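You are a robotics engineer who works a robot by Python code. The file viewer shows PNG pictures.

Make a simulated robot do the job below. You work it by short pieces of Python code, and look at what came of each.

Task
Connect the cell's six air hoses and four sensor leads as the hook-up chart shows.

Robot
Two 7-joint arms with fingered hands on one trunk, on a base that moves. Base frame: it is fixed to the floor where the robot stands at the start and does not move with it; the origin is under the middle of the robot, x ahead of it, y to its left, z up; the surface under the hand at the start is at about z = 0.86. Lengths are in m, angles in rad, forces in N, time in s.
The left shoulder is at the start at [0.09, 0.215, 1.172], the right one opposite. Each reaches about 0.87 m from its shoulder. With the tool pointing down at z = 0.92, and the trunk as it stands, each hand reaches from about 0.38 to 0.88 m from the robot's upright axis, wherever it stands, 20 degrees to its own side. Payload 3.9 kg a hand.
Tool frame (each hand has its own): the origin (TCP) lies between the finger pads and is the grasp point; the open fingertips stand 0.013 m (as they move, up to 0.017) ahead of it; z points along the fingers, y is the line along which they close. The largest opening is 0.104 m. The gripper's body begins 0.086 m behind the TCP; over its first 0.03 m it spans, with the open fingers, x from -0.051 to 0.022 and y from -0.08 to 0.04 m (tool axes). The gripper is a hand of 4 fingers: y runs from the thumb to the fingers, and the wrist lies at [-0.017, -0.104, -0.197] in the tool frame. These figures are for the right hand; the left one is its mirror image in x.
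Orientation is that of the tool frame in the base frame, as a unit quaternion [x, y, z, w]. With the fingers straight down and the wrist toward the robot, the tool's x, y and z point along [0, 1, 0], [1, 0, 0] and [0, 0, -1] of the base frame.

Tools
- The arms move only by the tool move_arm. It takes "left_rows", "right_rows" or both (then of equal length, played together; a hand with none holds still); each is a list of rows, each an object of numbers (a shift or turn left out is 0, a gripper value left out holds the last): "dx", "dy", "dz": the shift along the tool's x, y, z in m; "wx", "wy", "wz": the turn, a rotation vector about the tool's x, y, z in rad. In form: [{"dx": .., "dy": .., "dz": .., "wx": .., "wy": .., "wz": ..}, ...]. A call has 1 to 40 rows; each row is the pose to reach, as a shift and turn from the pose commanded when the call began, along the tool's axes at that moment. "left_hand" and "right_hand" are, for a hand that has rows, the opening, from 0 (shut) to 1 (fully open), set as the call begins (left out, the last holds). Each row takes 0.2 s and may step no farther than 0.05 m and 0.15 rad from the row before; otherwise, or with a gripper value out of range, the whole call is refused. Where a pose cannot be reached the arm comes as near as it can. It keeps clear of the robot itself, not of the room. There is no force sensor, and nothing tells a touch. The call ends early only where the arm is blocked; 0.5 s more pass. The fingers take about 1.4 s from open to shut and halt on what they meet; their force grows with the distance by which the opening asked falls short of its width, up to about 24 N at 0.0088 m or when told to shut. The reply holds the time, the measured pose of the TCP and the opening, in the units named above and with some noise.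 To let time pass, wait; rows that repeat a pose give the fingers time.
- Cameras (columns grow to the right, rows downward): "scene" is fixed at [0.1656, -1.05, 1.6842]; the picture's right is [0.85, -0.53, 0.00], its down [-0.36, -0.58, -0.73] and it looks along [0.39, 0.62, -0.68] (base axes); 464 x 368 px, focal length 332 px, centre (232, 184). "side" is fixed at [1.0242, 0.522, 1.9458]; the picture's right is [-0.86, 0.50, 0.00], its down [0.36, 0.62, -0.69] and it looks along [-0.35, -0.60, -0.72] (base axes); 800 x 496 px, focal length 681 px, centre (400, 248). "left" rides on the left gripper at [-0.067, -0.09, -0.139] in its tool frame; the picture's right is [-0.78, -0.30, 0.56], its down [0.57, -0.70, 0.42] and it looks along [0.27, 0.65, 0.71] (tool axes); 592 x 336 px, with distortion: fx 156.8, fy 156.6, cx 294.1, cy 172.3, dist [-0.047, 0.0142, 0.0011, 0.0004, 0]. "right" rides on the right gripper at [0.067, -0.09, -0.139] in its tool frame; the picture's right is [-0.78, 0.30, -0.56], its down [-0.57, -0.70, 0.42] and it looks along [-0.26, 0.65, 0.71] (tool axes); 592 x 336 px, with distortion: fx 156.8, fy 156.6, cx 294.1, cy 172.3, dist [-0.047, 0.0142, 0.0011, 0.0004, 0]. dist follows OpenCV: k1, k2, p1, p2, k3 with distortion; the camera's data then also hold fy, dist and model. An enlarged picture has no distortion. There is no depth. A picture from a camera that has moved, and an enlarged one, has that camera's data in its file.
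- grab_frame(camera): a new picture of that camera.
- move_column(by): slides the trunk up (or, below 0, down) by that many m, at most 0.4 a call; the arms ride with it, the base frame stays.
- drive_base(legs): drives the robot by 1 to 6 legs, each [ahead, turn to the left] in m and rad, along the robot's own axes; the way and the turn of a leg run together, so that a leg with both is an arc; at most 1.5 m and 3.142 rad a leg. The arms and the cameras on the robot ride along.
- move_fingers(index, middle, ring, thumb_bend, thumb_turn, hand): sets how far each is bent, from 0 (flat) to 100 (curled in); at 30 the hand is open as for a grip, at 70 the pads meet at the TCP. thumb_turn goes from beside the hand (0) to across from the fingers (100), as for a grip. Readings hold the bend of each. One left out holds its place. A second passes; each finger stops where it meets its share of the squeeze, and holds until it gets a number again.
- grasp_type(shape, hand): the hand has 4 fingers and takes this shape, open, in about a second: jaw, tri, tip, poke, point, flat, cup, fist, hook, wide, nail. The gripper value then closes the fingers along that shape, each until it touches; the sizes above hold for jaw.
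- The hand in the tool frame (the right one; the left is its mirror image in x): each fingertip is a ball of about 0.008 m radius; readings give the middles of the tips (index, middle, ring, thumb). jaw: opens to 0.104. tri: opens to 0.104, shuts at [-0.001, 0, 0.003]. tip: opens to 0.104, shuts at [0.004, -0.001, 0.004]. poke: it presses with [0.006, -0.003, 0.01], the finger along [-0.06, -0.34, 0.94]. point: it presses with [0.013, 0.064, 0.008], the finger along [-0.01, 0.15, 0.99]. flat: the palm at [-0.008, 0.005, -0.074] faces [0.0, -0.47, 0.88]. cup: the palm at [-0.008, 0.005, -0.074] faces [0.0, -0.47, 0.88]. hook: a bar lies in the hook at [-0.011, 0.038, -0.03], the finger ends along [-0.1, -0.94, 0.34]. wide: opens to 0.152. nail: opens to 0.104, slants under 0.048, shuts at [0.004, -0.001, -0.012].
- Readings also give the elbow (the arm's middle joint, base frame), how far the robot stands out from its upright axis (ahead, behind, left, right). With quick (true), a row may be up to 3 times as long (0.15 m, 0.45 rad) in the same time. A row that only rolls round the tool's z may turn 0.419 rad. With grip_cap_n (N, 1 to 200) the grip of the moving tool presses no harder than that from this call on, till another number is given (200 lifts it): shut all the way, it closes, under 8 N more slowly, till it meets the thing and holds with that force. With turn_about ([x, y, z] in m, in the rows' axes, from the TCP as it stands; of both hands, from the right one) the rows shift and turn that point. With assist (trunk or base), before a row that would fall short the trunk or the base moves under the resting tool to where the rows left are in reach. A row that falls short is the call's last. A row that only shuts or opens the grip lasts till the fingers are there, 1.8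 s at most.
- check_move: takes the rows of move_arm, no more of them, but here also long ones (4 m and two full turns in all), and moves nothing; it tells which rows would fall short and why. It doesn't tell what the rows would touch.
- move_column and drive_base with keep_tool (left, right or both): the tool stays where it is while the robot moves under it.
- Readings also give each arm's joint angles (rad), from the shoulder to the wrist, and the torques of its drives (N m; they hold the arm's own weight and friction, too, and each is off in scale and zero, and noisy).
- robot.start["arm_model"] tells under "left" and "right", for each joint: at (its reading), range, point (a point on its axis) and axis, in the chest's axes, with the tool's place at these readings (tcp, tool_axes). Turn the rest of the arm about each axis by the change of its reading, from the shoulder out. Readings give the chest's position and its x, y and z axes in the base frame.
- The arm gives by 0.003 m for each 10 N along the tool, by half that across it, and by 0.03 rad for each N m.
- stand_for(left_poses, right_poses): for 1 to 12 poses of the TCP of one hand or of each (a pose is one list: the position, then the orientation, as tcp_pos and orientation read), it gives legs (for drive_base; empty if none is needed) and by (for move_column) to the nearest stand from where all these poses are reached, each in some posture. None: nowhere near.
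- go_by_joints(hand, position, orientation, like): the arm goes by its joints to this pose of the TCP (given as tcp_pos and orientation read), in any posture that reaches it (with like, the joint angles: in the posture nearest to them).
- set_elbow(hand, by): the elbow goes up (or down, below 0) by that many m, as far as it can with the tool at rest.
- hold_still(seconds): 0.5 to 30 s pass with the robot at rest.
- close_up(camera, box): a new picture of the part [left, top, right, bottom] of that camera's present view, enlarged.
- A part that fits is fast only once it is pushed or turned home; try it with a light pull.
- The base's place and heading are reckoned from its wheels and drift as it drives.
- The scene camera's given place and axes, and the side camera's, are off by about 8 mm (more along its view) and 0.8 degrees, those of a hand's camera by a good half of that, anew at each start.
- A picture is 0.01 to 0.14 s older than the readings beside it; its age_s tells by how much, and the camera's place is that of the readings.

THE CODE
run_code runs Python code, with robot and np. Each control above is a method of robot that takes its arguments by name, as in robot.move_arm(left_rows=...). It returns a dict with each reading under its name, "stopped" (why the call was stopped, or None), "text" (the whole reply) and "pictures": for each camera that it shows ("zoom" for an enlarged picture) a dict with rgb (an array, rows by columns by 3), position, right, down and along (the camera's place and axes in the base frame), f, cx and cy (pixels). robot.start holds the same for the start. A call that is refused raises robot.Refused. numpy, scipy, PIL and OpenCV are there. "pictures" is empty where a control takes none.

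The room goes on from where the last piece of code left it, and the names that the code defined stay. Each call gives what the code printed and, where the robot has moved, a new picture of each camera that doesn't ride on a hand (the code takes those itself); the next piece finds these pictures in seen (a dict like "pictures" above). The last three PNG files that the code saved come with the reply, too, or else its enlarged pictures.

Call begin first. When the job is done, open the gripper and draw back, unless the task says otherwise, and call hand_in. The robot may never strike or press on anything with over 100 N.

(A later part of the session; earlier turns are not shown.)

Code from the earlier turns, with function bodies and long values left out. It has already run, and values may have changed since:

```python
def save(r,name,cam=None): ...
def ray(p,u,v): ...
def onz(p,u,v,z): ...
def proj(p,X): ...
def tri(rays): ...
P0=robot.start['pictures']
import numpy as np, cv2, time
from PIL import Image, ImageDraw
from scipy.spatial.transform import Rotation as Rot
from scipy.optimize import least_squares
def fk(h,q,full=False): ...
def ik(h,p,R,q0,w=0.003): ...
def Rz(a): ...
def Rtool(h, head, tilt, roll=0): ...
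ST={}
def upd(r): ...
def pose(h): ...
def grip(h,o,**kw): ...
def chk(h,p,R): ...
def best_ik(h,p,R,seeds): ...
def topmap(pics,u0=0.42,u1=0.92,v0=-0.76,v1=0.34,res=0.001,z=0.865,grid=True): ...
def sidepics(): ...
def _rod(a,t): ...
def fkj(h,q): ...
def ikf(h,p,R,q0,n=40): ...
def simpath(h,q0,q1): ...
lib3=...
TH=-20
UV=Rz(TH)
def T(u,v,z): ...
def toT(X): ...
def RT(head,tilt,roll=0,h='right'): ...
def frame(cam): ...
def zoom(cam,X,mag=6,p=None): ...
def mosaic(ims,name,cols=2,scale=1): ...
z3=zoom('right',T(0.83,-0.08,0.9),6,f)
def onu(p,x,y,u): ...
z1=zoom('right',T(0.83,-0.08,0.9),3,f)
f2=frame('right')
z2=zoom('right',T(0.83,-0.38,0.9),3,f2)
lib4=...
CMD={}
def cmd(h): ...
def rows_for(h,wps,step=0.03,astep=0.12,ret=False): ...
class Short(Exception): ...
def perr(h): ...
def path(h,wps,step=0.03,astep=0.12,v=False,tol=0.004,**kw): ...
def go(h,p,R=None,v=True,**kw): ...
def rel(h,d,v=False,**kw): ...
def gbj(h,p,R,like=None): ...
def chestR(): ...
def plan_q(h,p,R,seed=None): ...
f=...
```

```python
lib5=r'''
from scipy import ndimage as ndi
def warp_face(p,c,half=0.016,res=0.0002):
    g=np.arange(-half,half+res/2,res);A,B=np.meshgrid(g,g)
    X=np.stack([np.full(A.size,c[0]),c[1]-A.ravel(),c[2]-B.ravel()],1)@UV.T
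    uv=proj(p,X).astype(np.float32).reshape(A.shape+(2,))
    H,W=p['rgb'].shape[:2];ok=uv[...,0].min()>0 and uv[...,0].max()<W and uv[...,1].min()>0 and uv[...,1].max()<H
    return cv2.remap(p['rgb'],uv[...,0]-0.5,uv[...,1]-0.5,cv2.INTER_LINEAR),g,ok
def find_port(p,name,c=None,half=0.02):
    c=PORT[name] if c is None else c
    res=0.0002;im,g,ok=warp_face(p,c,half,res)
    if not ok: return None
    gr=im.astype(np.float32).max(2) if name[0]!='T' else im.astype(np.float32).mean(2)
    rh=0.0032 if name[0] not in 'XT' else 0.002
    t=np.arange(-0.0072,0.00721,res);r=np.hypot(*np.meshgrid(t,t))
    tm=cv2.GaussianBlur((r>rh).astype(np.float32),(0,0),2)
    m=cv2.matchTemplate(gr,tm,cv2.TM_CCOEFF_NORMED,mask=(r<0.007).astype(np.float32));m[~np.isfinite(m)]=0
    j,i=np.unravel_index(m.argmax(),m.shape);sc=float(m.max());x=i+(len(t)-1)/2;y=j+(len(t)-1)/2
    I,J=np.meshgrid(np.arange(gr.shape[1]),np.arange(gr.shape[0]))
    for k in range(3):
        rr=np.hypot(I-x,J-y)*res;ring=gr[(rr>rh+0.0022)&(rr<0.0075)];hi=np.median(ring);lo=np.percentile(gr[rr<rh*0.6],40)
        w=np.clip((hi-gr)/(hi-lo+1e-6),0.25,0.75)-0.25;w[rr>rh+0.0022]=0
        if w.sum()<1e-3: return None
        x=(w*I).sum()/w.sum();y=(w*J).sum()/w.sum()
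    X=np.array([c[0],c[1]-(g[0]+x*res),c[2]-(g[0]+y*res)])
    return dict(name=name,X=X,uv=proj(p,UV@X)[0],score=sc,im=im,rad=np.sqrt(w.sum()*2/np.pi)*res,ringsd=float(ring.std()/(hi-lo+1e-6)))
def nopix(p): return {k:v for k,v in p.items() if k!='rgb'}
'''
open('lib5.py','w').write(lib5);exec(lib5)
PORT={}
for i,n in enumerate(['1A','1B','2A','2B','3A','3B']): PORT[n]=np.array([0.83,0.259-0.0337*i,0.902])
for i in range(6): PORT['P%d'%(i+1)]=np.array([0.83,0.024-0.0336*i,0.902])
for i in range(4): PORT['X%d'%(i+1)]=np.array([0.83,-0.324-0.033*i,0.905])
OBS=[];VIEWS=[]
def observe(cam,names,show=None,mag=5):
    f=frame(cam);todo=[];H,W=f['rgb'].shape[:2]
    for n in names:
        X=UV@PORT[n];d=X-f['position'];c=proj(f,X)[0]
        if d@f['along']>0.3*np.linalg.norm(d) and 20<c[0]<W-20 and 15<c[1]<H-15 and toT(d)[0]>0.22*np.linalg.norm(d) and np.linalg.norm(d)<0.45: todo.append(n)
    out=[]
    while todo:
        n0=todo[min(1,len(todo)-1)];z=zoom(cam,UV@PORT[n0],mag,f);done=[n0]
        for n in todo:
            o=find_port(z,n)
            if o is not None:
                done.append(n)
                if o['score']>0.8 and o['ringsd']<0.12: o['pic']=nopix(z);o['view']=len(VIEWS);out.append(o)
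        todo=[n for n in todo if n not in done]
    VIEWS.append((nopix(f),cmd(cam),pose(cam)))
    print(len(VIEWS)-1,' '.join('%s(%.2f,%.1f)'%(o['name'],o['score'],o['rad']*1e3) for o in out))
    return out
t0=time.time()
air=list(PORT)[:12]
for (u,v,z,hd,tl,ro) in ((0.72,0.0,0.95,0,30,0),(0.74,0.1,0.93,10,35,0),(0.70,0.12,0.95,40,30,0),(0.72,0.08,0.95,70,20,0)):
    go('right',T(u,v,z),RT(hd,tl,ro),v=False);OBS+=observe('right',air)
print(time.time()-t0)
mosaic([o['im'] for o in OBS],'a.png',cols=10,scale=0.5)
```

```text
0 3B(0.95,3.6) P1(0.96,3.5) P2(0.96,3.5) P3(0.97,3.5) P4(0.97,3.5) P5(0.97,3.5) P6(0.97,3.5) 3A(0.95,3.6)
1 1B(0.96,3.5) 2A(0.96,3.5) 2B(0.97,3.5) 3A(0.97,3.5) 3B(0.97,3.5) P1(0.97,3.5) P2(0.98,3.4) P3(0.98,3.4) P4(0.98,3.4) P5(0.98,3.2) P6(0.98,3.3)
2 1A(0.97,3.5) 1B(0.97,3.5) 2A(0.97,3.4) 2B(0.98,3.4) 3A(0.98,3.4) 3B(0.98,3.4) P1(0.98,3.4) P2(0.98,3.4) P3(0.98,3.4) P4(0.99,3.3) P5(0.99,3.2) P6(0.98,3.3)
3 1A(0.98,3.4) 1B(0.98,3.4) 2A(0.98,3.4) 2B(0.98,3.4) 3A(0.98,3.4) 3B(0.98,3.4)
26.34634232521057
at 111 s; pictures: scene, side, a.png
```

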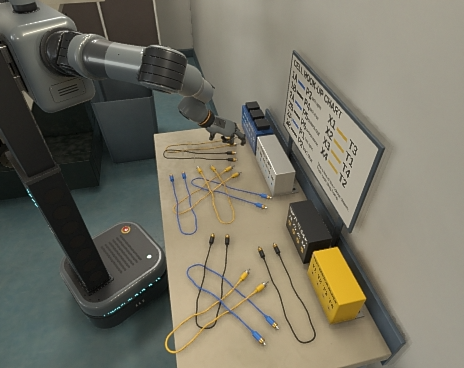

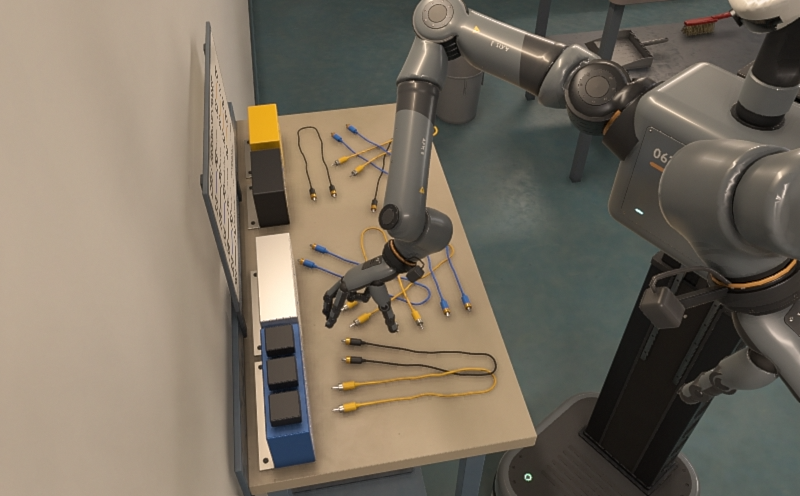

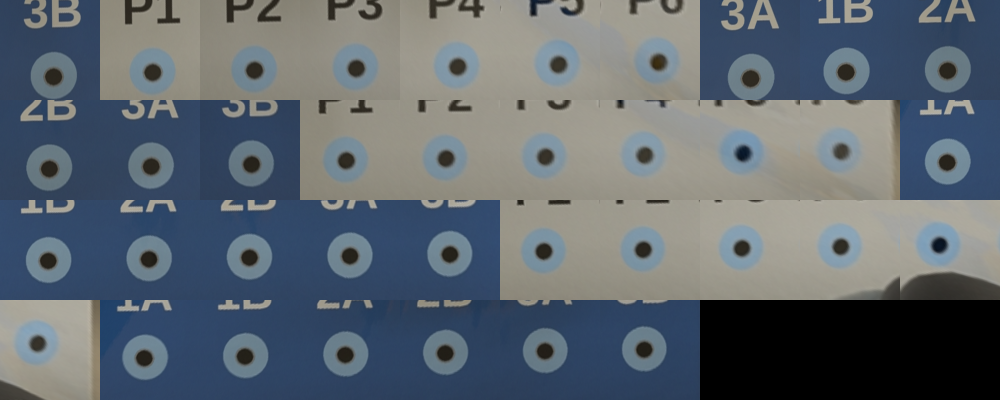

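```python
for (u,v,z,hd,tl,ro) in ((0.70,0.12,1.02,85,10,0),(0.66,0.14,0.96,50,45,0),(0.70,0.10,0.97,20,50,20),(0.72,0.05,0.96,20,20,25),(0.70,-0.02,0.98,40,5,-15),(0.72,-0.10,0.96,60,15,0),(0.75,-0.08,0.93,10,35,0),(0.70,-0.15,0.97,-15,40,0),(0.68,-0.2,0.97,30,30,-15)):
    q,e,m,_=plan_q('right',T(u,v,z),RT(hd,tl,ro))
    if e>1e-3 or m<0.1: print('skip',u,v,z,hd,tl,e,m);continue
    go('right',T(u,v,z),RT(hd,tl,ro),v=False);OBS+=observe('right',air)
def corr(p,x):
    p=dict(p);C=np.stack([p['right'],p['down'],p['along']],1)
    p['position']=p['position']+C@x[:3];C=C@Rot.from_rotvec(x[3:6]).as_matrix()
    p['right'],p['down'],p['along']=C.T
    return p
def BA(OBS,names,x0=np.zeros(6),pervw=False):
    nv=max(o['view'] for o in OBS)+1
    def f(x):
        P=x[6:6+3*len(names)].reshape(-1,3);res=[]
        for o in OBS:
            p=corr(o['pic'],x[:6]);X=UV@P[names.index(o['name'])]
            res.append((proj(p,X)[0]-o['uv'])/p['f']*np.linalg.norm(X-p['position'])*1e3)
        return np.r_[np.ravel(res),x[:3]/0.004*0.3,x[3:6]/0.008*0.3]
    s=least_squares(f,np.r_[x0,np.ravel([PORT[n] for n in names])],loss='soft_l1',f_scale=0.5)
    return s
s=BA(OBS,air)
print(s.x[:6]);print(s.x[6:].reshape(-1,3));res=s.fun[:-6].reshape(-1,2);print(res.std(0))
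for v in range(len(VIEWS)):
    k=[i for i,o in enumerate(OBS) if o['view']==v]
    if k: print(v,res[k].mean(0),res[k].std(0))
print(np.sqrt(np.diag(np.linalg.inv(s.jac.T@s.jac)))[:9]*res.std())
```

```text
4 1A(0.98,3.4) 1B(0.98,3.4) 2A(0.98,3.4) 2B(0.99,3.4) 3A(0.99,3.3) 3B(0.99,3.3)
skip 0.66 0.14 0.96 50 45 0.026046170670466103 0.0
5 1A(0.97,3.5) 1B(0.97,3.5) 2A(0.97,3.5) 2B(0.97,3.5) 3A(0.97,3.5) 3B(0.98,3.5) P1(0.98,3.4) P2(0.98,3.4) P3(0.98,3.4) P4(0.98,3.4) P5(0.98,3.4) P6(0.98,3.3)
6 3A(0.95,3.6) 3B(0.95,3.6) P1(0.96,3.5) P2(0.97,3.5) P3(0.97,3.5) P4(0.97,3.5) P5(0.97,3.4) P6(0.97,3.4)
7 3A(0.96,3.5) 3B(0.97,3.5) P1(0.97,3.4) P2(0.98,3.4) P3(0.98,3.4) P4(0.98,3.4) P5(0.99,3.3) P6(0.98,3.3)
8 3A(0.97,3.5) 3B(0.97,3.4) P1(0.98,3.4) P2(0.98,3.4) P3(0.98,3.4) P4(0.99,3.4) P5(0.99,3.4) P6(0.99,3.3) 2B(0.96,3.5)
9 P2(0.97,3.5) P3(0.97,3.5) P4(0.97,3.4) P5(0.97,3.5) P6(0.98,3.4) P1(0.96,3.5)
10 P5(0.96,3.5) P6(0.97,3.4) P4(0.97,3.5)
skip 0.68 -0.2 0.97 30 30 0.05555056672912242 0.0
[-0.0005 -0.0024 -0.0063 -0.0123 -0.0035  0.005 ]
[[ 0.8261  0.2637  0.9042]
 [ 0.828   0.2308  0.9023]
 [ 0.8284  0.1968  0.902 ]
 [ 0.8277  0.1626  0.9035]
 [ 0.8276  0.1282  0.9036]
 [ 0.8279  0.0944  0.9034]
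 [ 0.8285  0.0295  0.9027]
 [ 0.829  -0.0044  0.9026]
 [ 0.8294 -0.0387  0.902 ]
 [ 0.8292 -0.072   0.9028]
 [ 0.8302 -0.1071  0.9016]
 [ 0.8304 -0.1411  0.9015]]
[0.4936 0.7858]
0 [-0.6181  0.0297] [0.1878 0.1331]
1 [ 0.6932 -1.1619] [0.1829 0.1393]
2 [-0.2719  0.0297] [0.2287 0.1753]
3 [ 0.3619 -0.0665] [0.2804 0.1873]
4 [-0.7012  0.1382] [0.3938 0.2645]
5 [0.1472 0.1978] [0.3173 0.1431]
6 [-0.2015  0.0806] [0.0561 0.1845]
7 [-0.0803 -1.994 ] [0.1792 0.2823]
8 [0.4725 0.8172] [0.278  0.2286]
9 [-0.2122  0.259 ] [0.1849 0.2716]
10 [0.4147 0.209 ] [0.2749 0.2755]
[0.0007 0.0009 0.0003 0.0024 0.0022 0.0018 0.0016 0.001  0.0018]
at 131 s; pictures: scene, side, 165_zoom.png, 166_zoom.png, 167_zoom.png
```

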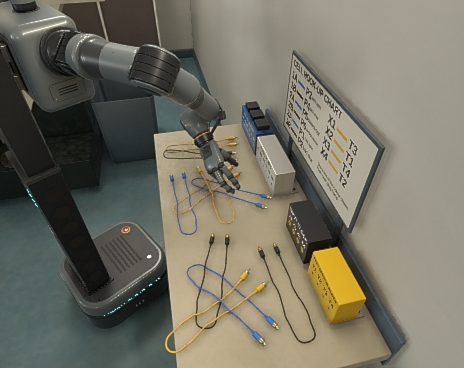

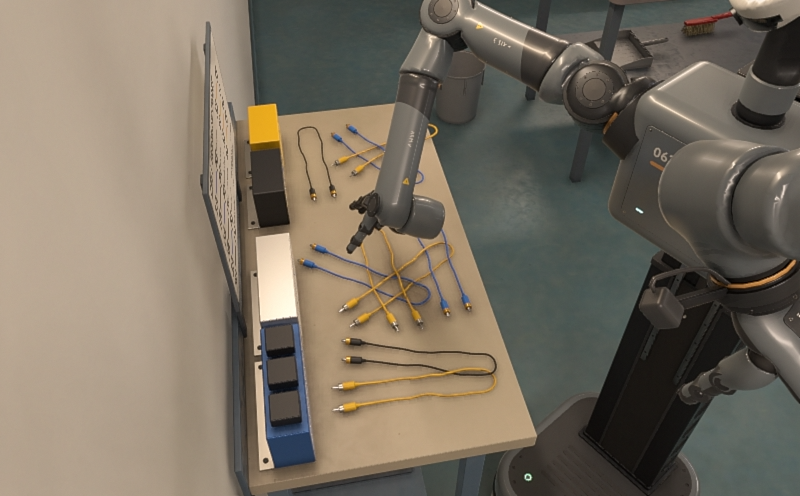

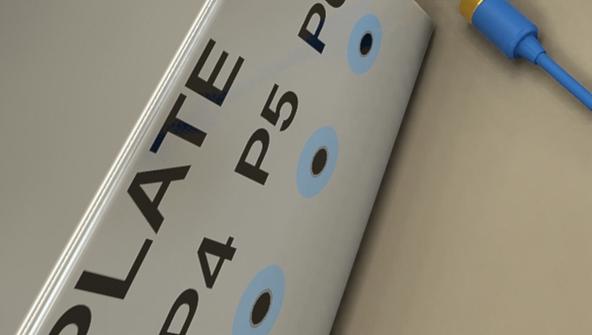

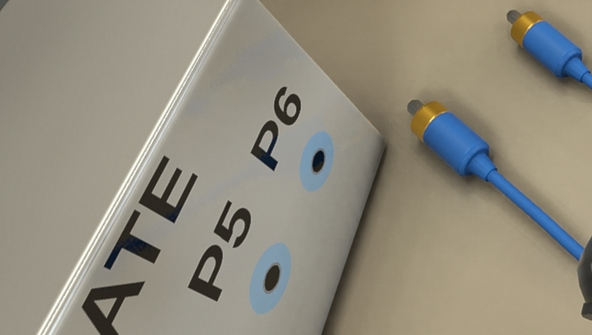

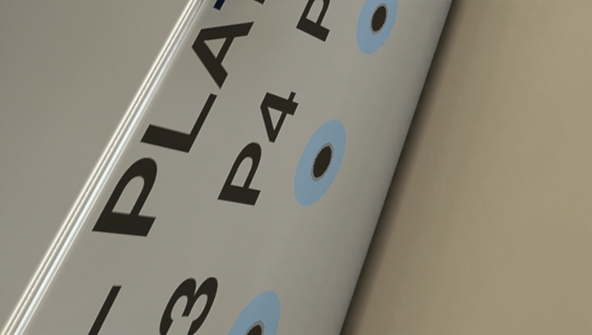

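```python
def tiny(): Image.new('RGB',(8,8)).save('n.png')
# nominal extrinsic from averaging
Es=[];
for f,(p,R),(pm,Rm) in VIEWS:
    C=np.stack([f['right'],f['down'],f['along']],1);Es.append(np.r_[R.T@(f['position']-p),Rot.from_matrix(R.T@C).as_rotvec(),Rm.T@(f['position']-pm),Rot.from_matrix(Rm.T@C).as_rotvec()])
Es=np.array(Es);print(Es.mean(0));print(Es.std(0))
E0p=Es.mean(0)[6:9];E0R=Rot.from_rotvec(Es.mean(0)[9:12]).as_matrix()
def basis(mode,v):
    f,c,m=VIEWS[v]
    if mode=='dict': return f['position'],np.stack([f['right'],f['down'],f['along']],1)
    p,R=c if mode=='cmd' else m
    return p+R@E0p,R@E0R
def portmodel(y):
    u0,v0,z0,yaw,sp,du,dv,dz=y;d=np.array([np.sin(yaw),-np.cos(yaw),0]);P={}
    for i,n in enumerate(air[:6]): P[n]=np.array([u0,v0,z0])+d*sp*i
    for i,n in enumerate(air[6:]): P[n]=np.array([u0+du,v0,z0+dz])+d*(sp*i+dv)
    return P
xy=np.array([[(o['uv'][0]-o['pic']['cx'])/o['pic']['f'],(o['uv'][1]-o['pic']['cy'])/o['pic']['f']] for o in OBS]);vi=np.array([o['view'] for o in OBS])
def BA2(mode,sp=None,sa=None):
    nv=len(VIEWS);B=[basis(mode,v) for v in range(nv)]
    def f(x):
        P=portmodel(x[6:14]);X=np.array([P[o['name']] for o in OBS])@UV.T;res=np.zeros((len(OBS),2));W=x[14:].reshape(-1,6)
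        for v in range(nv):
            p,C=B[v];p=p+C@x[:3];C=C@Rot.from_rotvec(x[3:6]).as_matrix()
            if sp: p=p+W[v,:3];C=Rot.from_rotvec(W[v,3:]).as_matrix()@C
            k=vi==v;c=(X[k]-p)@C;res[k]=(c[:,:2]/c[:,2:]-xy[k])*c[:,2:]*1e3
        if sp: return np.r_[res.ravel()/0.08,x[:3]/0.004,x[3:6]/0.008,(W[:,:3]/sp).ravel(),(W[:,3:]/sa).ravel()]
        return np.r_[res.ravel(),x[:3]/0.004*0.5,x[3:6]/0.008*0.5]
    return least_squares(f,np.r_[np.zeros(6),0.83,0.26,0.902,0,0.034,0,0.235,0,np.zeros(nv*6 if sp else 0)])
for mode in ('dict','cmd','meas'):
    s=BA2(mode);print(mode,s.fun[:2*len(OBS)].std(),s.x)
    s=BA2(mode,0.0007,0.003);print('  ',s.fun[:2*len(OBS)].std()*0.08,s.cost,s.x[:14],s.x[14:].reshape(-1,6).std(0))
    print('   sd',np.sqrt(np.diag(np.linalg.inv(s.jac.T@s.jac)))[:14])
tiny()
```

```text
[ 0.0665 -0.091  -0.1406 -0.6289  0.822   2.4387  0.0671 -0.0907 -0.1404 -0.6295  0.8209  2.4401]
[0.0009 0.0013 0.0008 0.0036 0.0037 0.0027 0.0008 0.0009 0.0008 0.0014 0.0021 0.0015]
dict 0.6334219329216034 [ 0.0004 -0.0029 -0.0065 -0.0138 -0.0059  0.0056  0.827   0.2644  0.9037  0.0039  0.034   0.0012  0.2351 -0.0018]
   0.10742639060981081 181.56625486110244 [-0.0012 -0.0022 -0.005  -0.0122 -0.0017  0.0041  0.8277  0.2636  0.9012  0.0069  0.0339 -0.      0.2344  0.0002] [0.0007 0.0004 0.0006 0.0026 0.0017 0.0021]
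   sd [0.0007 0.0006 0.001  0.0016 0.0019 0.0024 0.0011 0.001  0.0012 0.0025 0.0001 0.0001 0.0007 0.0001]
cmd 0.6819878309545716 [-0.0013 -0.0012 -0.0056 -0.0063 -0.003   0.0031  0.8285  0.2644  0.9009  0.0104  0.034  -0.0009  0.2347  0.0016]
   0.10776477501037578 188.19987714550214 [-0.001  -0.0015 -0.0037 -0.0088 -0.0055  0.0006  0.8273  0.2628  0.9014  0.0117  0.0338 -0.      0.2331  0.0002] [0.0006 0.0006 0.0009 0.0021 0.0016 0.0026]
   sd [0.0007 0.0006 0.001  0.0016 0.0019 0.0024 0.0011 0.001  0.0012 0.0025 0.0001 0.0001 0.0007 0.0001]
meas 0.5014427272743547 [ 0.0005 -0.0016 -0.0046 -0.0122 -0.0089  0.0038  0.8268  0.2641  0.9015  0.0076  0.0339  0.0008  0.2343 -0.0011]
   0.10796597353269644 185.0703209045749 [-0.0013 -0.0018 -0.0029 -0.0126 -0.0032  0.0016  0.8269  0.2622  0.9004  0.0096  0.0337 -0.      0.2329  0.0002] [0.0006 0.0005 0.0005 0.0026 0.0019 0.0027]
   sd [0.0007 0.0006 0.001  0.0016 0.0019 0.0024 0.0011 0.001  0.0012 0.0025 0.0001 0.0001 0.0007 0.0001]
at 131 s; pictures: n.png
```

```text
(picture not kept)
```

```python
XC={'right':np.array([-0.001,-0.002,-0.0042,-0.0115,-0.0035,0.002])}
PORT.update(portmodel([0.8272,0.2631,0.9011,0.009,0.0339,0,0.2338,0]))
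upd(robot.grasp_type(shape='tip',hand='right'))
Xh=T(0.70,0.0,1.02)
d=Xh-P0['side']['position'];d/=np.linalg.norm(d);print(toT(d))
x=np.cross(d,[0,0,-1.]);x/=np.linalg.norm(x);R=np.stack([x,d,np.cross(x,d)],1);print(UV.T@R)
print(plan_q('right',Xh,R)[:3])
go('right',Xh,R,right_hand=0.14)
z=zoom('side',Xh+R@[0,0,-0.04],6);im=Image.fromarray(z['rgb']);dr=ImageDraw.Draw(im)
for a in np.arange(-0.06,0.041,0.02):
    for b in np.arange(-0.1,0.021,0.02):
        c=proj(z,Xh+R@[a,0,b])[0];dr.ellipse([c[0]-2,c[1]-2,c[0]+2,c[1]+2],fill='red' if abs(a)+abs(b)>1e-6 else 'lime')
for t in ST['right_fingertips']:
    c=proj(z,Xh+R@t)[0];dr.ellipse([c[0]-3,c[1]-3,c[0]+3,c[1]+3],fill='yellow')
im.save('a.png');print(ST['right_fingertips'])
```

```text
[-0.0669 -0.6708 -0.7386]
[[ 0.9951 -0.0669  0.0733]
 [-0.0993 -0.6708  0.735 ]
 [ 0.     -0.7386 -0.6741]]
(array([ 0.8129,  1.9976, -1.4676,  1.8839, -1.1103,  0.7924, -1.0849]), np.float64(5.900916318210353e-16), np.float64(0.568066811244528))
right at [ 0.7008 -0.001   1.0192] err [ 0.0008 -0.001  -0.0008] [-0.0006 -0.0027 -0.0002] q [ 0.87  2.   -1.52  1.88 -1.12  0.79 -1.09]
[[0.0072, 0.0136, 0.0044], [-0.0106, -0.0042, -0.0449], [-0.0302, -0.0072, -0.054], [0.0, -0.016, 0.0025]]
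at 137 s; pictures: scene, side, a.png
```

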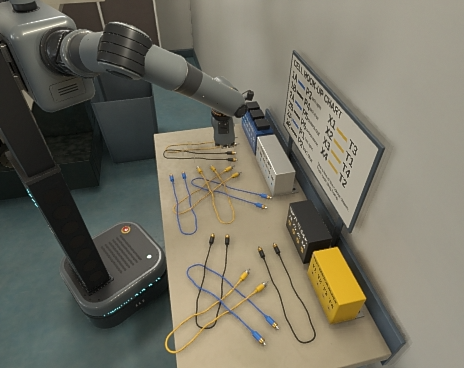

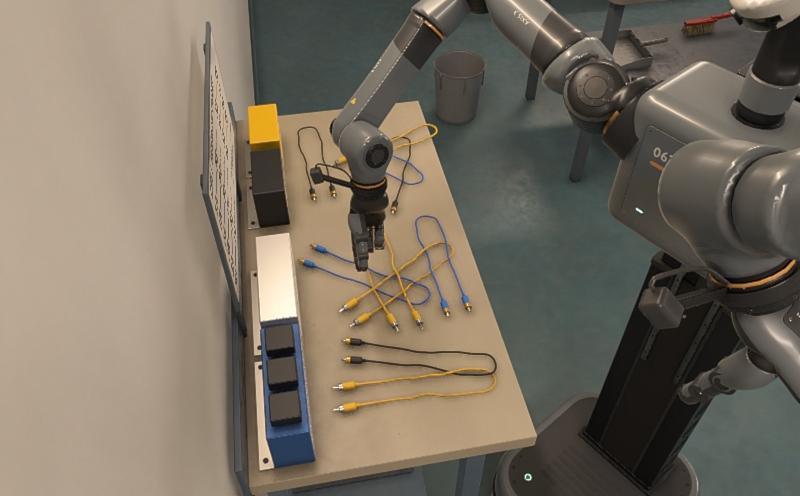

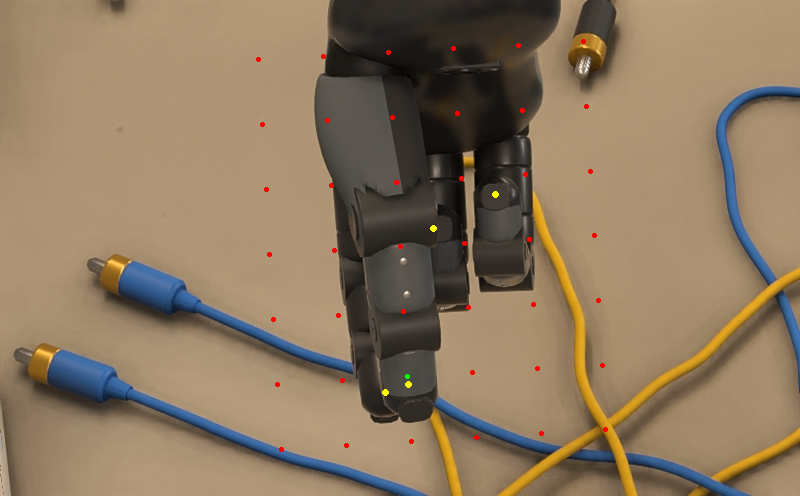

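```python
lib6=r'''
def corr(p,x):
    p=dict(p);C=np.stack([p['right'],p['down'],p['along']],1)
    p['position']=p['position']+C@x[:3];C=C@Rot.from_rotvec(x[3:6]).as_matrix()
    p['right'],p['down'],p['along']=C.T
    return p
def tiny(): Image.new('RGB',(8,8)).save('n.png')
def hand_est(h,p):
    # best estimate of the tool pose: mean of command, reading and the picture's own
    C=np.stack([p['right'],p['down'],p['along']],1);Rd=C@E0R.T;pd=p['position']-Rd@E0p
    L=[(pd,Rd),pose(h)]
    if np.linalg.norm(cmd(h)[0]-pose(h)[0])<0.003: L.append(cmd(h))
    return np.mean([a for a,b in L],0),Rot.from_matrix([b for a,b in L]).mean().as_matrix()
def fix(p,cam):
    p=dict(p)
    if cam=='right':
        t,R=hand_est(cam,p);p['tool']=(t,R);p['position']=t+R@E0p;p['right'],p['down'],p['along']=(R@E0R).T
    if cam in XC: p=corr(p,XC[cam])
    return p
def frame(cam): return fix(robot.grab_frame(camera=cam)['pictures'][cam],cam)
def camnow(cam):
    if cam=='right':
        t,R=pose(cam);C=R@E0R
        return corr(dict(position=t+R@E0p,right=C[:,0],down=C[:,1],along=C[:,2],f=156.8,fy=156.6,cx=294.1,cy=172.3,dist=np.array([-0.047,0.0142,0.0011,0.0004,0]),rgb=np.zeros((336,592,1))),XC[cam])
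    if cam=='left': return frame(cam)
    return fix(P0[cam],cam)
def zoom(cam,X,mag=6,p=None):
    if p is None: p=camnow(cam)
    H,W=p['rgb'].shape[:2];c=proj(p,X)[0];w=W/mag/2;h=H/mag/2
    cx=np.clip(c[0],w,W-w);cy=np.clip(c[1],h,H-h)
    z=robot.close_up(camera=cam,box=[int(round(cx-w)),int(round(cy-h)),int(round(cx+w)),int(round(cy+h))])['pictures']['zoom']
    z['cam']=cam
    return fix(z,cam)
'''
open('lib6.py','w').write(lib6);exec(lib6)
np.savez('calib.npz',E0p=E0p,E0R=E0R)
XK=T(0.74,0.10,0.867)
go('right',T(0.72,0.04,0.93),RT(0,22),right_hand=0.35)
za=zoom('right',XK,6)
go('right',T(0.72,0.09,0.92),RT(75,5))
zb=zoom('right',XK,6)
mosaic([za,zb],'a.png',cols=1,scale=1.5)
```

```text
right at [0.7209 0.0394 0.9296] err [ 0.0009 -0.0006 -0.0004] [ 0.0013 -0.0002 -0.0051] q [ 1.02  1.27 -1.52  1.76 -2.21  1.6  -0.03]
right at [0.7197 0.089  0.9209] err [-0.0003 -0.001   0.0009] [-0.0027  0.0023 -0.0057] q [ 1.13  1.45 -1.7   1.96 -2.51  1.02 -1.09]
at 143 s; pictures: scene, side, a.png
```

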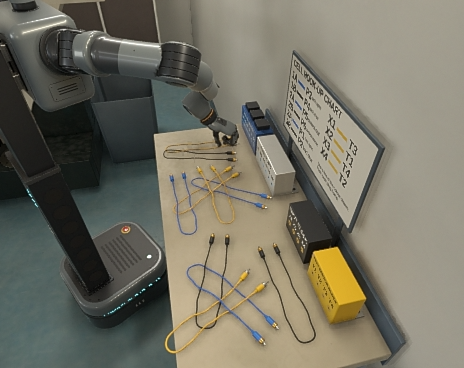

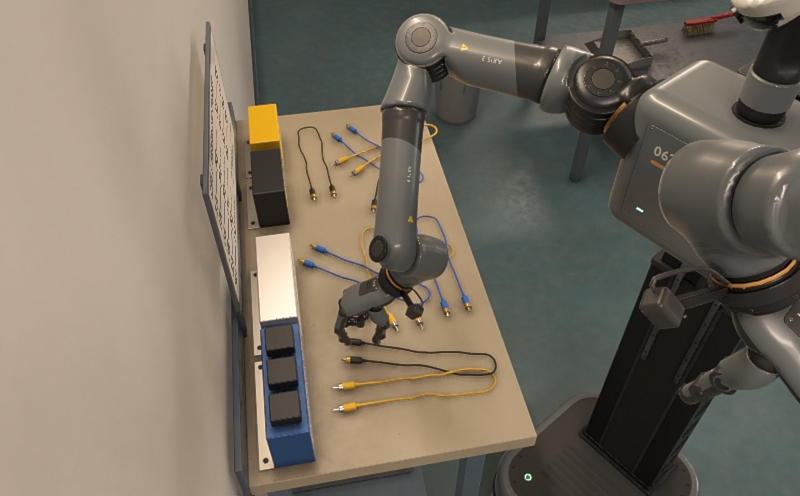

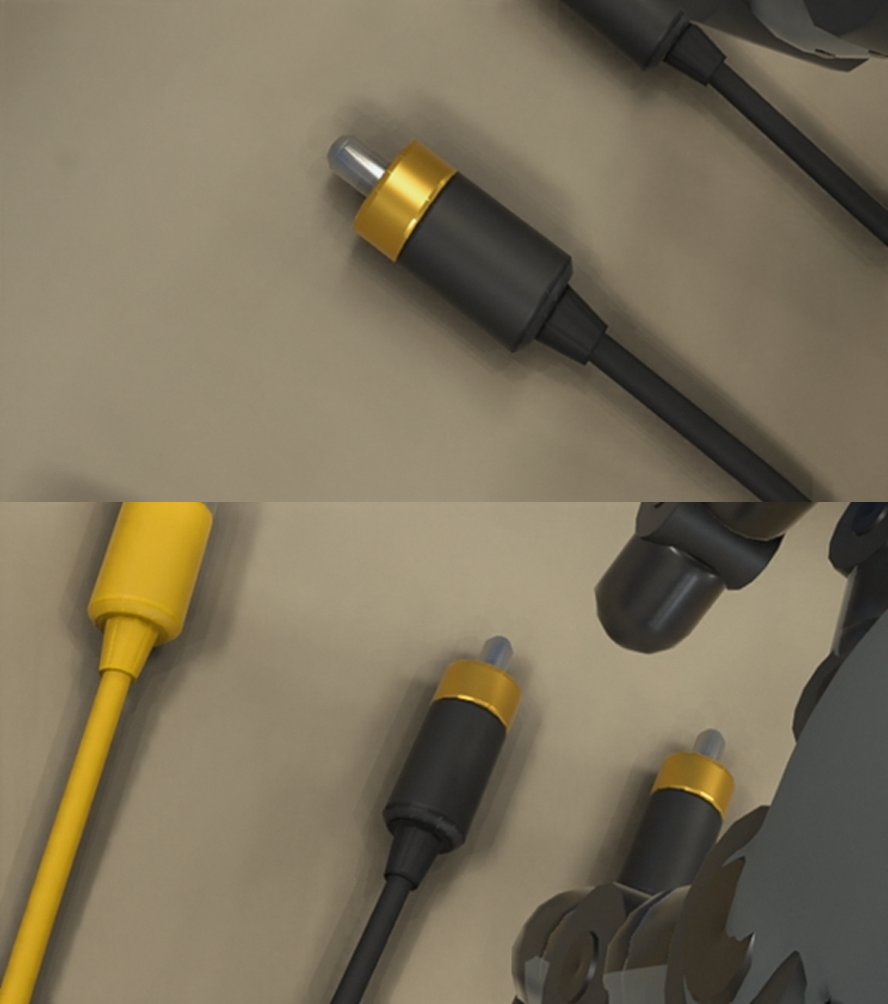

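```python
A,e1=tri([ray(za,347/1.5,155/1.5),ray(zb,499/1.5,(650-502)/1.5)]);B,e2=tri([ray(za,597/1.5,346/1.5),ray(zb,400/1.5,(880-502)/1.5)])
print(toT(A),e1,toT(B),e2,np.linalg.norm(A-B))
def axwarp(p,A,d,res=0.0001,s0=-0.05,s1=0.012,w=0.012):
    n=np.cross(d,A-p['position']);n/=np.linalg.norm(n)
    S,Tt=np.meshgrid(np.arange(s0,s1,res),np.arange(-w,w,res))
    uv=proj(p,A+S.reshape(-1,1)*d+Tt.reshape(-1,1)*n).astype(np.float32).reshape(S.shape+(2,))
    im=Image.fromarray(cv2.remap(p['rgb'],uv[...,0]-.5,uv[...,1]-.5,cv2.INTER_CUBIC));dr=ImageDraw.Draw(im)
    for s in np.arange(s0,s1,0.005): dr.line([(s-s0)/res,0,(s-s0)/res,10],fill='red');dr.text(((s-s0)/res+2,10),'%d'%round(s*1e3),fill='red')
    dr.line([0,w/res,20,w/res],fill='red')
    return im
d=(A-B)/np.linalg.norm(A-B)
Ay=onz(zb,150/1.5,(610-502)/1.5,A[2])
go('right',T(0.74,0.13,0.92),RT(0,22))
zc=zoom('right',T(0.765,0.155,0.867),6)
mosaic([axwarp(za,A,d),zc],'a.png',cols=1,scale=1.5)
```

```text
[0.7588 0.0951 0.87  ] [0.0005595868737700644, 0.0005595868737699754] [0.7156 0.1053 0.8697] [0.0007156201581637843, 0.0007156201581640531] 0.04437385198393212
right at [0.7394 0.1297 0.9195] err [-0.0006 -0.0003 -0.0005] [-0.0029  0.003  -0.0079] q [ 1.06  0.98 -1.47  1.5  -2.2   1.69 -0.05]
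at 146 s; pictures: scene, side, a.png
```

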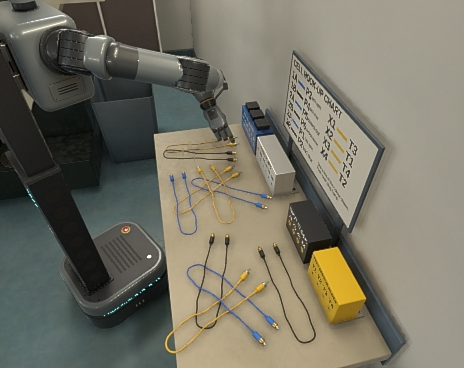

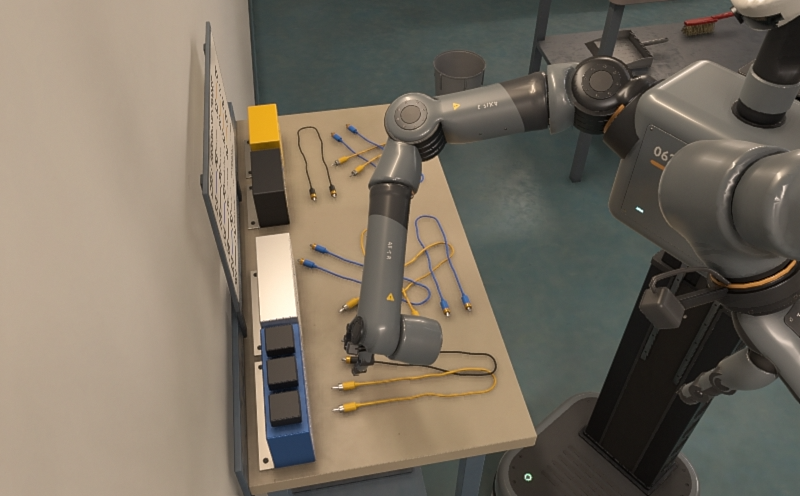

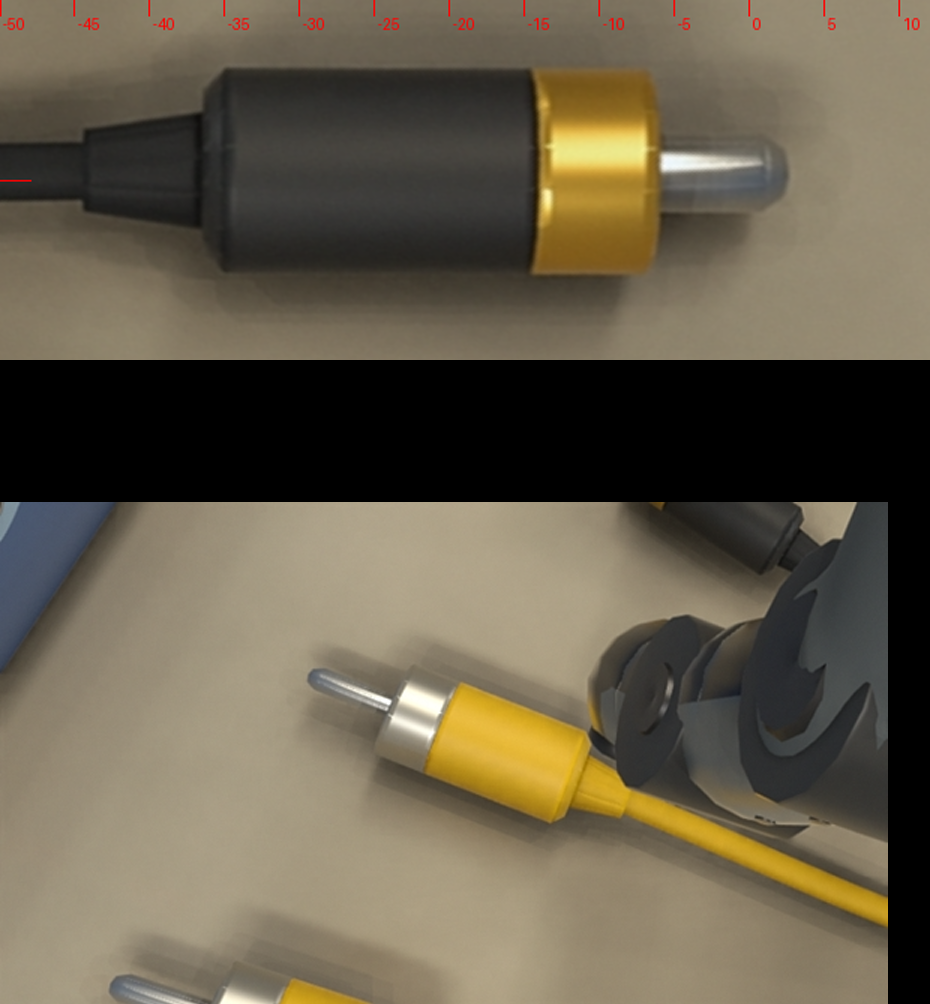

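```python
lib7=r'''
PL={'air':dict(rp=0.0025,lp=0.0087,rc=0.00685,lc=0.0082,rb=0.00675,lb=0.0290),'sen':dict(rp=0.00175,lp=0.014,rc=0.00685,lc=0.0082,rb=0.00675,lb=0.0290)}
def unit(a): return a/np.linalg.norm(a,axis=-1,keepdims=True)
def dirof(head,pitch=0):
    h=np.radians(np.asarray(head)+TH);p=np.radians(np.asarray(pitch))+0*h
    return np.stack([np.cos(h)*np.cos(p),np.sin(h)*np.cos(p),np.sin(p)],-1)
def contour(col,O,D,cam,smin=-0.029):
    # O,D: (N,3). returns contour points, a second point across the edge, weights, inner points
    g=PL['sen' if col=='y' else 'air'];V=unit(cam-O);n=unit(np.cross(D,V));m=np.cross(n,D)
    cs=(V*D).sum(1,keepdims=True);sn=(V*m).sum(1,keepdims=True);e=unit(np.cross(V,n))
    P=[];Q=[];Wt=[];one=np.ones(len(O))
    def add(p,q,w): P.append(p);Q.append(q);Wt.append(w*one)
    for sg in (-1,1):
        for s in np.arange(-0.001,max(smin,-0.0281),-0.0015):
            r=g['rc'] if s>-g['lc'] else g['rb'];add(O+s*D+sg*r*n,sg*n,1.0)
        for s in np.arange(0.001,g['lp']-g['rp']+1e-4,0.001):
            vis=(s*sn[:,0]>-cs[:,0]*g['rc'])*1.0;add(O+s*D+sg*g['rp']*n,sg*n,vis)
        for s in np.arange(-0.032,-0.0375,-0.002):
            if s>smin-0.009 and smin<-0.028: add(O+s*D+sg*(0.0038+(s+0.030)*0.14)*n,sg*n,0.7)
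    for a in np.radians(np.arange(-75,76,15)):
        rad=np.cos(a)*m+np.sin(a)*n
        add(O-g['lc']*D+g['rc']*rad,D,1.0)
        add(O+g['rc']*rad-0.0003*D,D,0.7*(abs(a)>0.4)*(cs[:,0]<0.15))
        add(O+g['rc']*(-np.cos(a)*m+np.sin(a)*n)-0.0003*D,D,0.7*(abs(a)>0.4)*(cs[:,0]>=0.15))
        ee=np.cos(a)*e*np.sign((e*D).sum(1,keepdims=True))+np.sin(a)*n
        add(O+(g['lp']-g['rp'])*D+g['rp']*ee,ee,0.8)
    I1=[O+s*D+g['rc']*(np.cos(a)*m+np.sin(a)*n) for s in (-0.002,-0.004,-0.0065) for a in (-0.9,-0.45,0,0.45,0.9)]
    I2=[O+s*D+g['rb']*(np.cos(a)*m+np.sin(a)*n) for s in np.arange(-0.010,max(smin,-0.027),-0.004) for a in (-0.9,0,0.9)]
    return np.stack(P,1),np.stack(Q,1),np.stack(Wt,1),np.stack(I1,1),np.stack(I2,1)
def classes(rgb,col):
    hsv=cv2.cvtColor(rgb,cv2.COLOR_RGB2HSV).astype(np.float32);H,S,V=hsv[...,0],hsv[...,1]/255,hsv[...,2]/255
    sg=lambda x:1/(1+np.exp(-np.clip(x,-30,30)))
    yel=sg((S-0.5)/0.05)*sg((8-np.abs(H-21))/1.5)*sg((V-0.25)/0.04)
    if col=='y': return (1-yel)*sg((V-0.2)/0.05),yel
    if col=='b': return yel,sg((S-0.45)/0.05)*sg((12-np.abs(H-107))/2)
    return yel,sg((0.32-V)/0.03)*(1-yel)
def prep(p,col,sig):
    key=('prep',col,round(sig,2))
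    if key not in p:
        lab=cv2.cvtColor(p['rgb'].astype(np.float32)/255,cv2.COLOR_RGB2Lab);b=cv2.GaussianBlur(lab,(0,0),sig)
        gx=cv2.Sobel(b,cv2.CV_32F,1,0,ksize=1)*sig*1.25;gy=cv2.Sobel(b,cv2.CV_32F,0,1,ksize=1)*sig*1.25
        c1,c2=classes(p['rgb'],col);p[key]=(gx,gy,cv2.GaussianBlur(c1.astype(np.float32),(0,0),sig),cv2.GaussianBlur(c2.astype(np.float32),(0,0),sig))
    return p[key]
def samp(im,uv): return cv2.remap(im,(uv[...,0]-.5).astype(np.float32),(uv[...,1]-.5).astype(np.float32),cv2.INTER_LINEAR)
def pj(p,X): return proj(p,X.reshape(-1,3)).reshape(X.shape[:-1]+(2,))
def score(p,col,O,D,sigmm,smin):
    ppm=p['f']/abs((O.mean(0)-p['position'])@p['along'])/1e3;sig=max(0.6,np.round(sigmm*ppm*2)/2)
    gx,gy,c1,c2=prep(p,col,sig);P,Q,Wt,I1,I2=contour(col,O,D,p['position'],smin)
    uv=pj(p,P);nn=unit(pj(p,P+Q*1e-4)-uv)
    g=np.linalg.norm(samp(gx,uv)*nn[...,:1]+samp(gy,uv)*nn[...,1:],axis=-1)
    ed=(Wt*(g/(g+12))).sum(1)/Wt.sum(1)
    return ed+0.25*samp(c1,pj(p,I1)).mean(1)+0.25*samp(c2,pj(p,I2)).mean(1)
def cem(fun,x0,sd,sigs=(1.5,1.0,0.7,0.5,0.35,0.25,0.25,0.25,0.25),N=700,seed=0):
    rng=np.random.default_rng(seed);x=np.array(x0,float);C=np.diag(np.array(sd,float)**2+1e-16)
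    for k,sg in enumerate(sigs):
        X=rng.multivariate_normal(x,C,N*(3 if k==0 else 1));X[0]=x;s=fun(X,sg);i=np.argsort(-s)[:max(12,N//25)]
        w=np.log(len(i)+.5)-np.log(np.arange(1,len(i)+1));w/=w.sum();x=w@X[i];d=X[i]-x;C=0.12*C+1.3*(d.T*w)@d
    return x,float(fun(x[None],sigs[-1])[0])
ZP=0.870
def fit_table(ps,col,u,v,head,sd=(0.004,0.004,10),z=None,zsd=0,psd=0,smin=-0.029):
    # x: collar front u,v,z, heading, pitch
    if isinstance(ps,dict): ps=[ps]
    def fun(X,sg): return np.mean([score(p,col,X[:,:3]@UV.T,dirof(X[:,3],X[:,4]),sg,smin) for p in ps],0)
    return cem(fun,[u,v,ZP if z is None else z,head,0],[sd[0],sd[1],zsd,sd[2],psd])
def overlay(p,col,x,half=0.032,out=400,marks=(),smin=-0.029,ctr=-0.010):
    O=(UV@x[:3])[None];D=dirof(x[3],x[4])[None];P,Q,Wt,_,_=contour(col,O,D,p['position'],smin);uv=pj(p,P)[0][Wt[0]>0]
    c=proj(p,O[0]+ctr*D[0])[0];hp=half*p['f']/abs((O[0]-p['position'])@p['along']);k=out/(2*hp)
    M=np.array([[k,0,out/2-k*(c[0]-.5)-.5],[0,k,out/2-k*(c[1]-.5)-.5]]);im=Image.fromarray(cv2.warpAffine(p['rgb'],M,(out,out),flags=cv2.INTER_CUBIC));dr=ImageDraw.Draw(im)
    for a in (uv-c)*k+out/2: dr.ellipse([a[0]-1,a[1]-1,a[0]+.5,a[1]+.5],fill='red')
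    for X in marks:
        a=(proj(p,X)[0]-c)*k+out/2;dr.line([a[0]-4,a[1],a[0]+4,a[1]],fill='lime');dr.line([a[0],a[1]-4,a[0],a[1]+4],fill='lime')
    return im
'''
open('lib7.py','w').write(lib7);exec(lib7)
t0=time.time()
x,sc=fit_table([za,zb],'k',0.752,0.097,-12,zsd=0.002,psd=1);print(x,sc,time.time()-t0)
for p in (za,zb): print(fit_table(p,'k',0.752,0.097,-12))
xy_,sc=fit_table(zc,'y',0.775,0.155,0);print(xy_,sc)
mosaic([overlay(za,'k',x),overlay(zb,'k',x),overlay(zc,'y',xy_)],'a.png',cols=3)
axwarp(zc,UV@xy_[:3],dirof(xy_[3]),s0=-0.045,s1=0.02).save('b.png')
```

```text
[  0.7528   0.0969   0.8693 -12.8779   1.7095] 0.8566438629915029 2.5842201709747314
(array([  0.7523,   0.0961,   0.87  , -12.8389,   0.    ]), 0.9625275380062)
(array([  0.7523,   0.0973,   0.87  , -13.0562,   0.    ]), 0.9956091351186432)
[0.7745 0.1541 0.87   0.3644 0.    ] 0.9751148610802096
at 146 s; pictures: a.png, b.png
```

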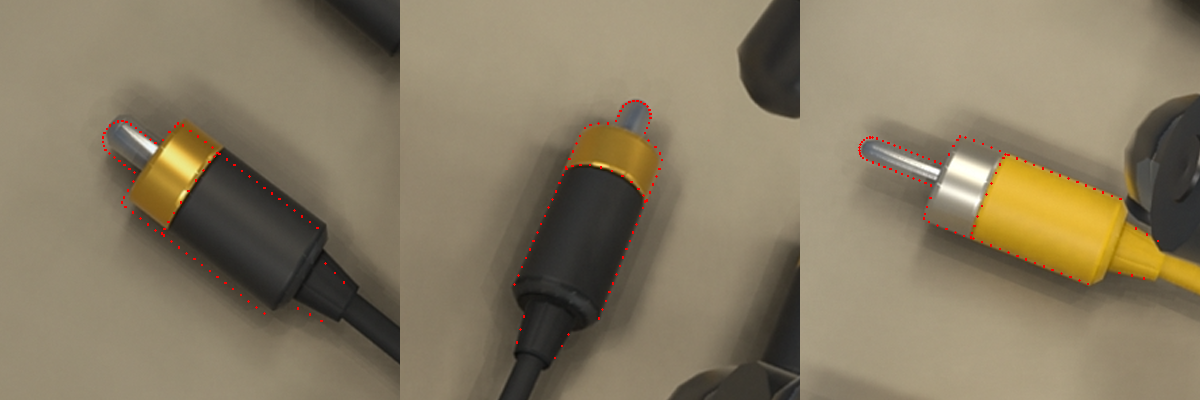

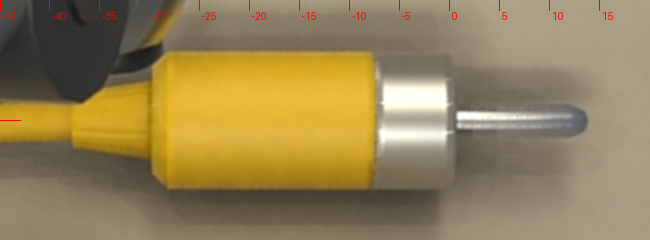

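```python
PL['sen'].update(lp=0.0133,rp=0.0016)
def fing(h='right',v=True,**kw):
    r=upd(robot.move_fingers(hand=h,**kw))
    if v: print(kw,r[h+'_bend'],r[h+'_gripper_width'],r[h+'_fingertips'][0],r[h+'_fingertips'][3],r[h+'_shape'])
    return r
for tt in (100,92,85,78):
    fing(index=64,thumb_bend=65,thumb_turn=tt)
for ib,tb in ((56,56),(60,60),(64,65),(68,68)):
    fing(index=ib,thumb_bend=tb,thumb_turn=88)
fing(index=56,thumb_bend=56,thumb_turn=88)
print(ST['right_fingertips'])
tiny()
```

```text
{'index': 64, 'thumb_bend': 65, 'thumb_turn': 100} [64.0, 93.0, 95.0, 65.0, 100.0] 0.0172 [0.0081, 0.0163, 0.004] [0.0, -0.0152, 0.0024] fingers
{'index': 64, 'thumb_bend': 65, 'thumb_turn': 92} [64.0, 93.0, 95.0, 64.0, 94.0] 0.0172 [0.0081, 0.0163, 0.004] [0.01, -0.016, 0.0029] fingers
{'index': 64, 'thumb_bend': 65, 'thumb_turn': 85} [64.0, 93.0, 95.0, 65.0, 87.0] 0.0203 [0.0081, 0.0163, 0.004] [0.019, -0.0182, 0.0028] fingers
{'index': 64, 'thumb_bend': 65, 'thumb_turn': 78} [64.0, 93.0, 95.0, 64.0, 80.0] 0.0237 [0.0081, 0.0163, 0.004] [0.0283, -0.0179, 0.0001] fingers
{'index': 56, 'thumb_bend': 56, 'thumb_turn': 88} [56.0, 93.0, 95.0, 57.0, 89.0] 0.0396 [0.0086, 0.0261, 0.0041] [0.0164, -0.0284, 0.0036] fingers
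{'index': 60, 'thumb_bend': 60, 'thumb_turn': 88} [60.0, 93.0, 95.0, 60.0, 89.0] 0.0303 [0.0085, 0.021, 0.004] [0.0161, -0.0243, 0.0025] fingers
{'index': 64, 'thumb_bend': 65, 'thumb_turn': 88} [64.0, 93.0, 95.0, 65.0, 90.0] 0.0188 [0.0081, 0.0166, 0.0042] [0.0147, -0.0169, 0.0036] fingers
{'index': 68, 'thumb_bend': 68, 'thumb_turn': 88} [68.0, 93.0, 95.0, 68.0, 90.0] 0.01 [0.0072, 0.0104, 0.0042] [0.0157, -0.0129, 0.0031] fingers
{'index': 56, 'thumb_bend': 56, 'thumb_turn': 88} [56.0, 93.0, 95.0, 57.0, 89.0] 0.0403 [0.009, 0.025, 0.0044] [0.0168, -0.029, 0.0035] fingers
[[0.009, 0.025, 0.0044], [-0.0106, -0.0042, -0.0449], [-0.0302, -0.0072, -0.054], [0.0168, -0.029, 0.0035]]
at 154 s; pictures: scene, side, n.png
```

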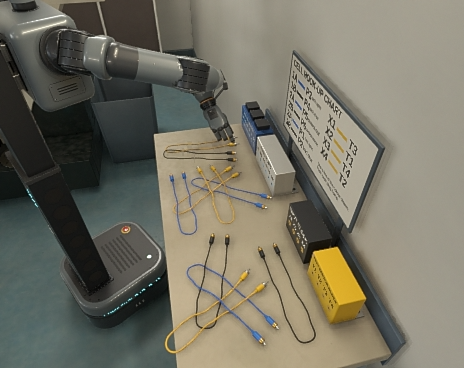

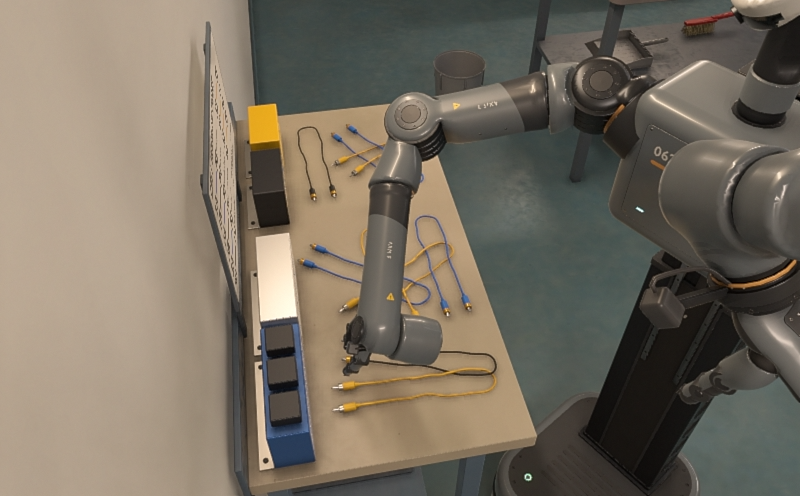

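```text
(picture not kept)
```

```python
lib8=r'''
PIN=np.array([0.008,-0.0005,0.0036]);H='right'
def grasp_pose(x,tilt=25,s=-0.020,dz=0.002):
    R=RT(x[3],tilt);c=UV@x[:3]+s*dirof(x[3])+[0,0,dz]
    return c-R@PIN,R
def fing(h='right',v=True,**kw):
    r=upd(robot.move_fingers(hand=h,**kw))
    if v: print(kw,r[h+'_bend'],r[h+'_gripper_width'],r[h+'_fingertips'][0],r[h+'_fingertips'][3])
    return r
def opn(i=59,t=60,v=False): return fing(index=i,thumb_bend=t,thumb_turn=94,v=v)
def pinch_at():
    p,R=cmd(H);return toT(p+R@PIN)
'''
open('lib8.py','w').write(lib8);exec(lib8)
opn(v=True)
x=np.array([0.7523,0.0967,0.870,-13,0])
p,R=grasp_pose(x)
go(H,p+[0,0,0.025],R)
z1=zoom(H,UV@x[:3]);x1,sc=fit_table(z1,'k',*x[[0,1,3]],sd=(0.002,0.002,4),smin=-0.015);print(x1,sc)
p,R=grasp_pose(x1)
go(H,p+[0,0,0.004],R,step=0.008)
z2=zoom(H,UV@x[:3]);x2,sc=fit_table(z2,'k',*x[[0,1,3]],sd=(0.002,0.002,4),smin=-0.015);print(x2,sc)
zs=zoom('scene',UV@x[:3])
mosaic([overlay(z1,'k',x1),overlay(z2,'k',x2),zs],'a.png',cols=3)
```

```text
{'index': 59, 'thumb_bend': 60, 'thumb_turn': 94} [59.0, 93.0, 95.0, 59.0, 95.0] 0.0301 [0.0093, 0.021, 0.0037] [0.0096, -0.0229, 0.0025]
right at [0.7227 0.1026 0.8965] err [-0.0014 -0.0001 -0.0004] [-0.001  -0.003   0.0004] q [ 0.99  0.96 -1.45  1.44 -2.18  1.72  0.14]
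[  0.7523   0.0978   0.87   -11.5197   0.    ] 0.9179969131405354
right at [0.7244 0.1025 0.8758] err [ 0.0004 -0.0005 -0.0001] [-0.0022 -0.0037 -0.0003] q [ 0.97  0.92 -1.47  1.39 -2.2   1.68  0.13]
[  0.7528   0.0978   0.87   -11.5549  -0.    ] 0.9608534452514876
at 157 s; pictures: scene, side, a.png
```

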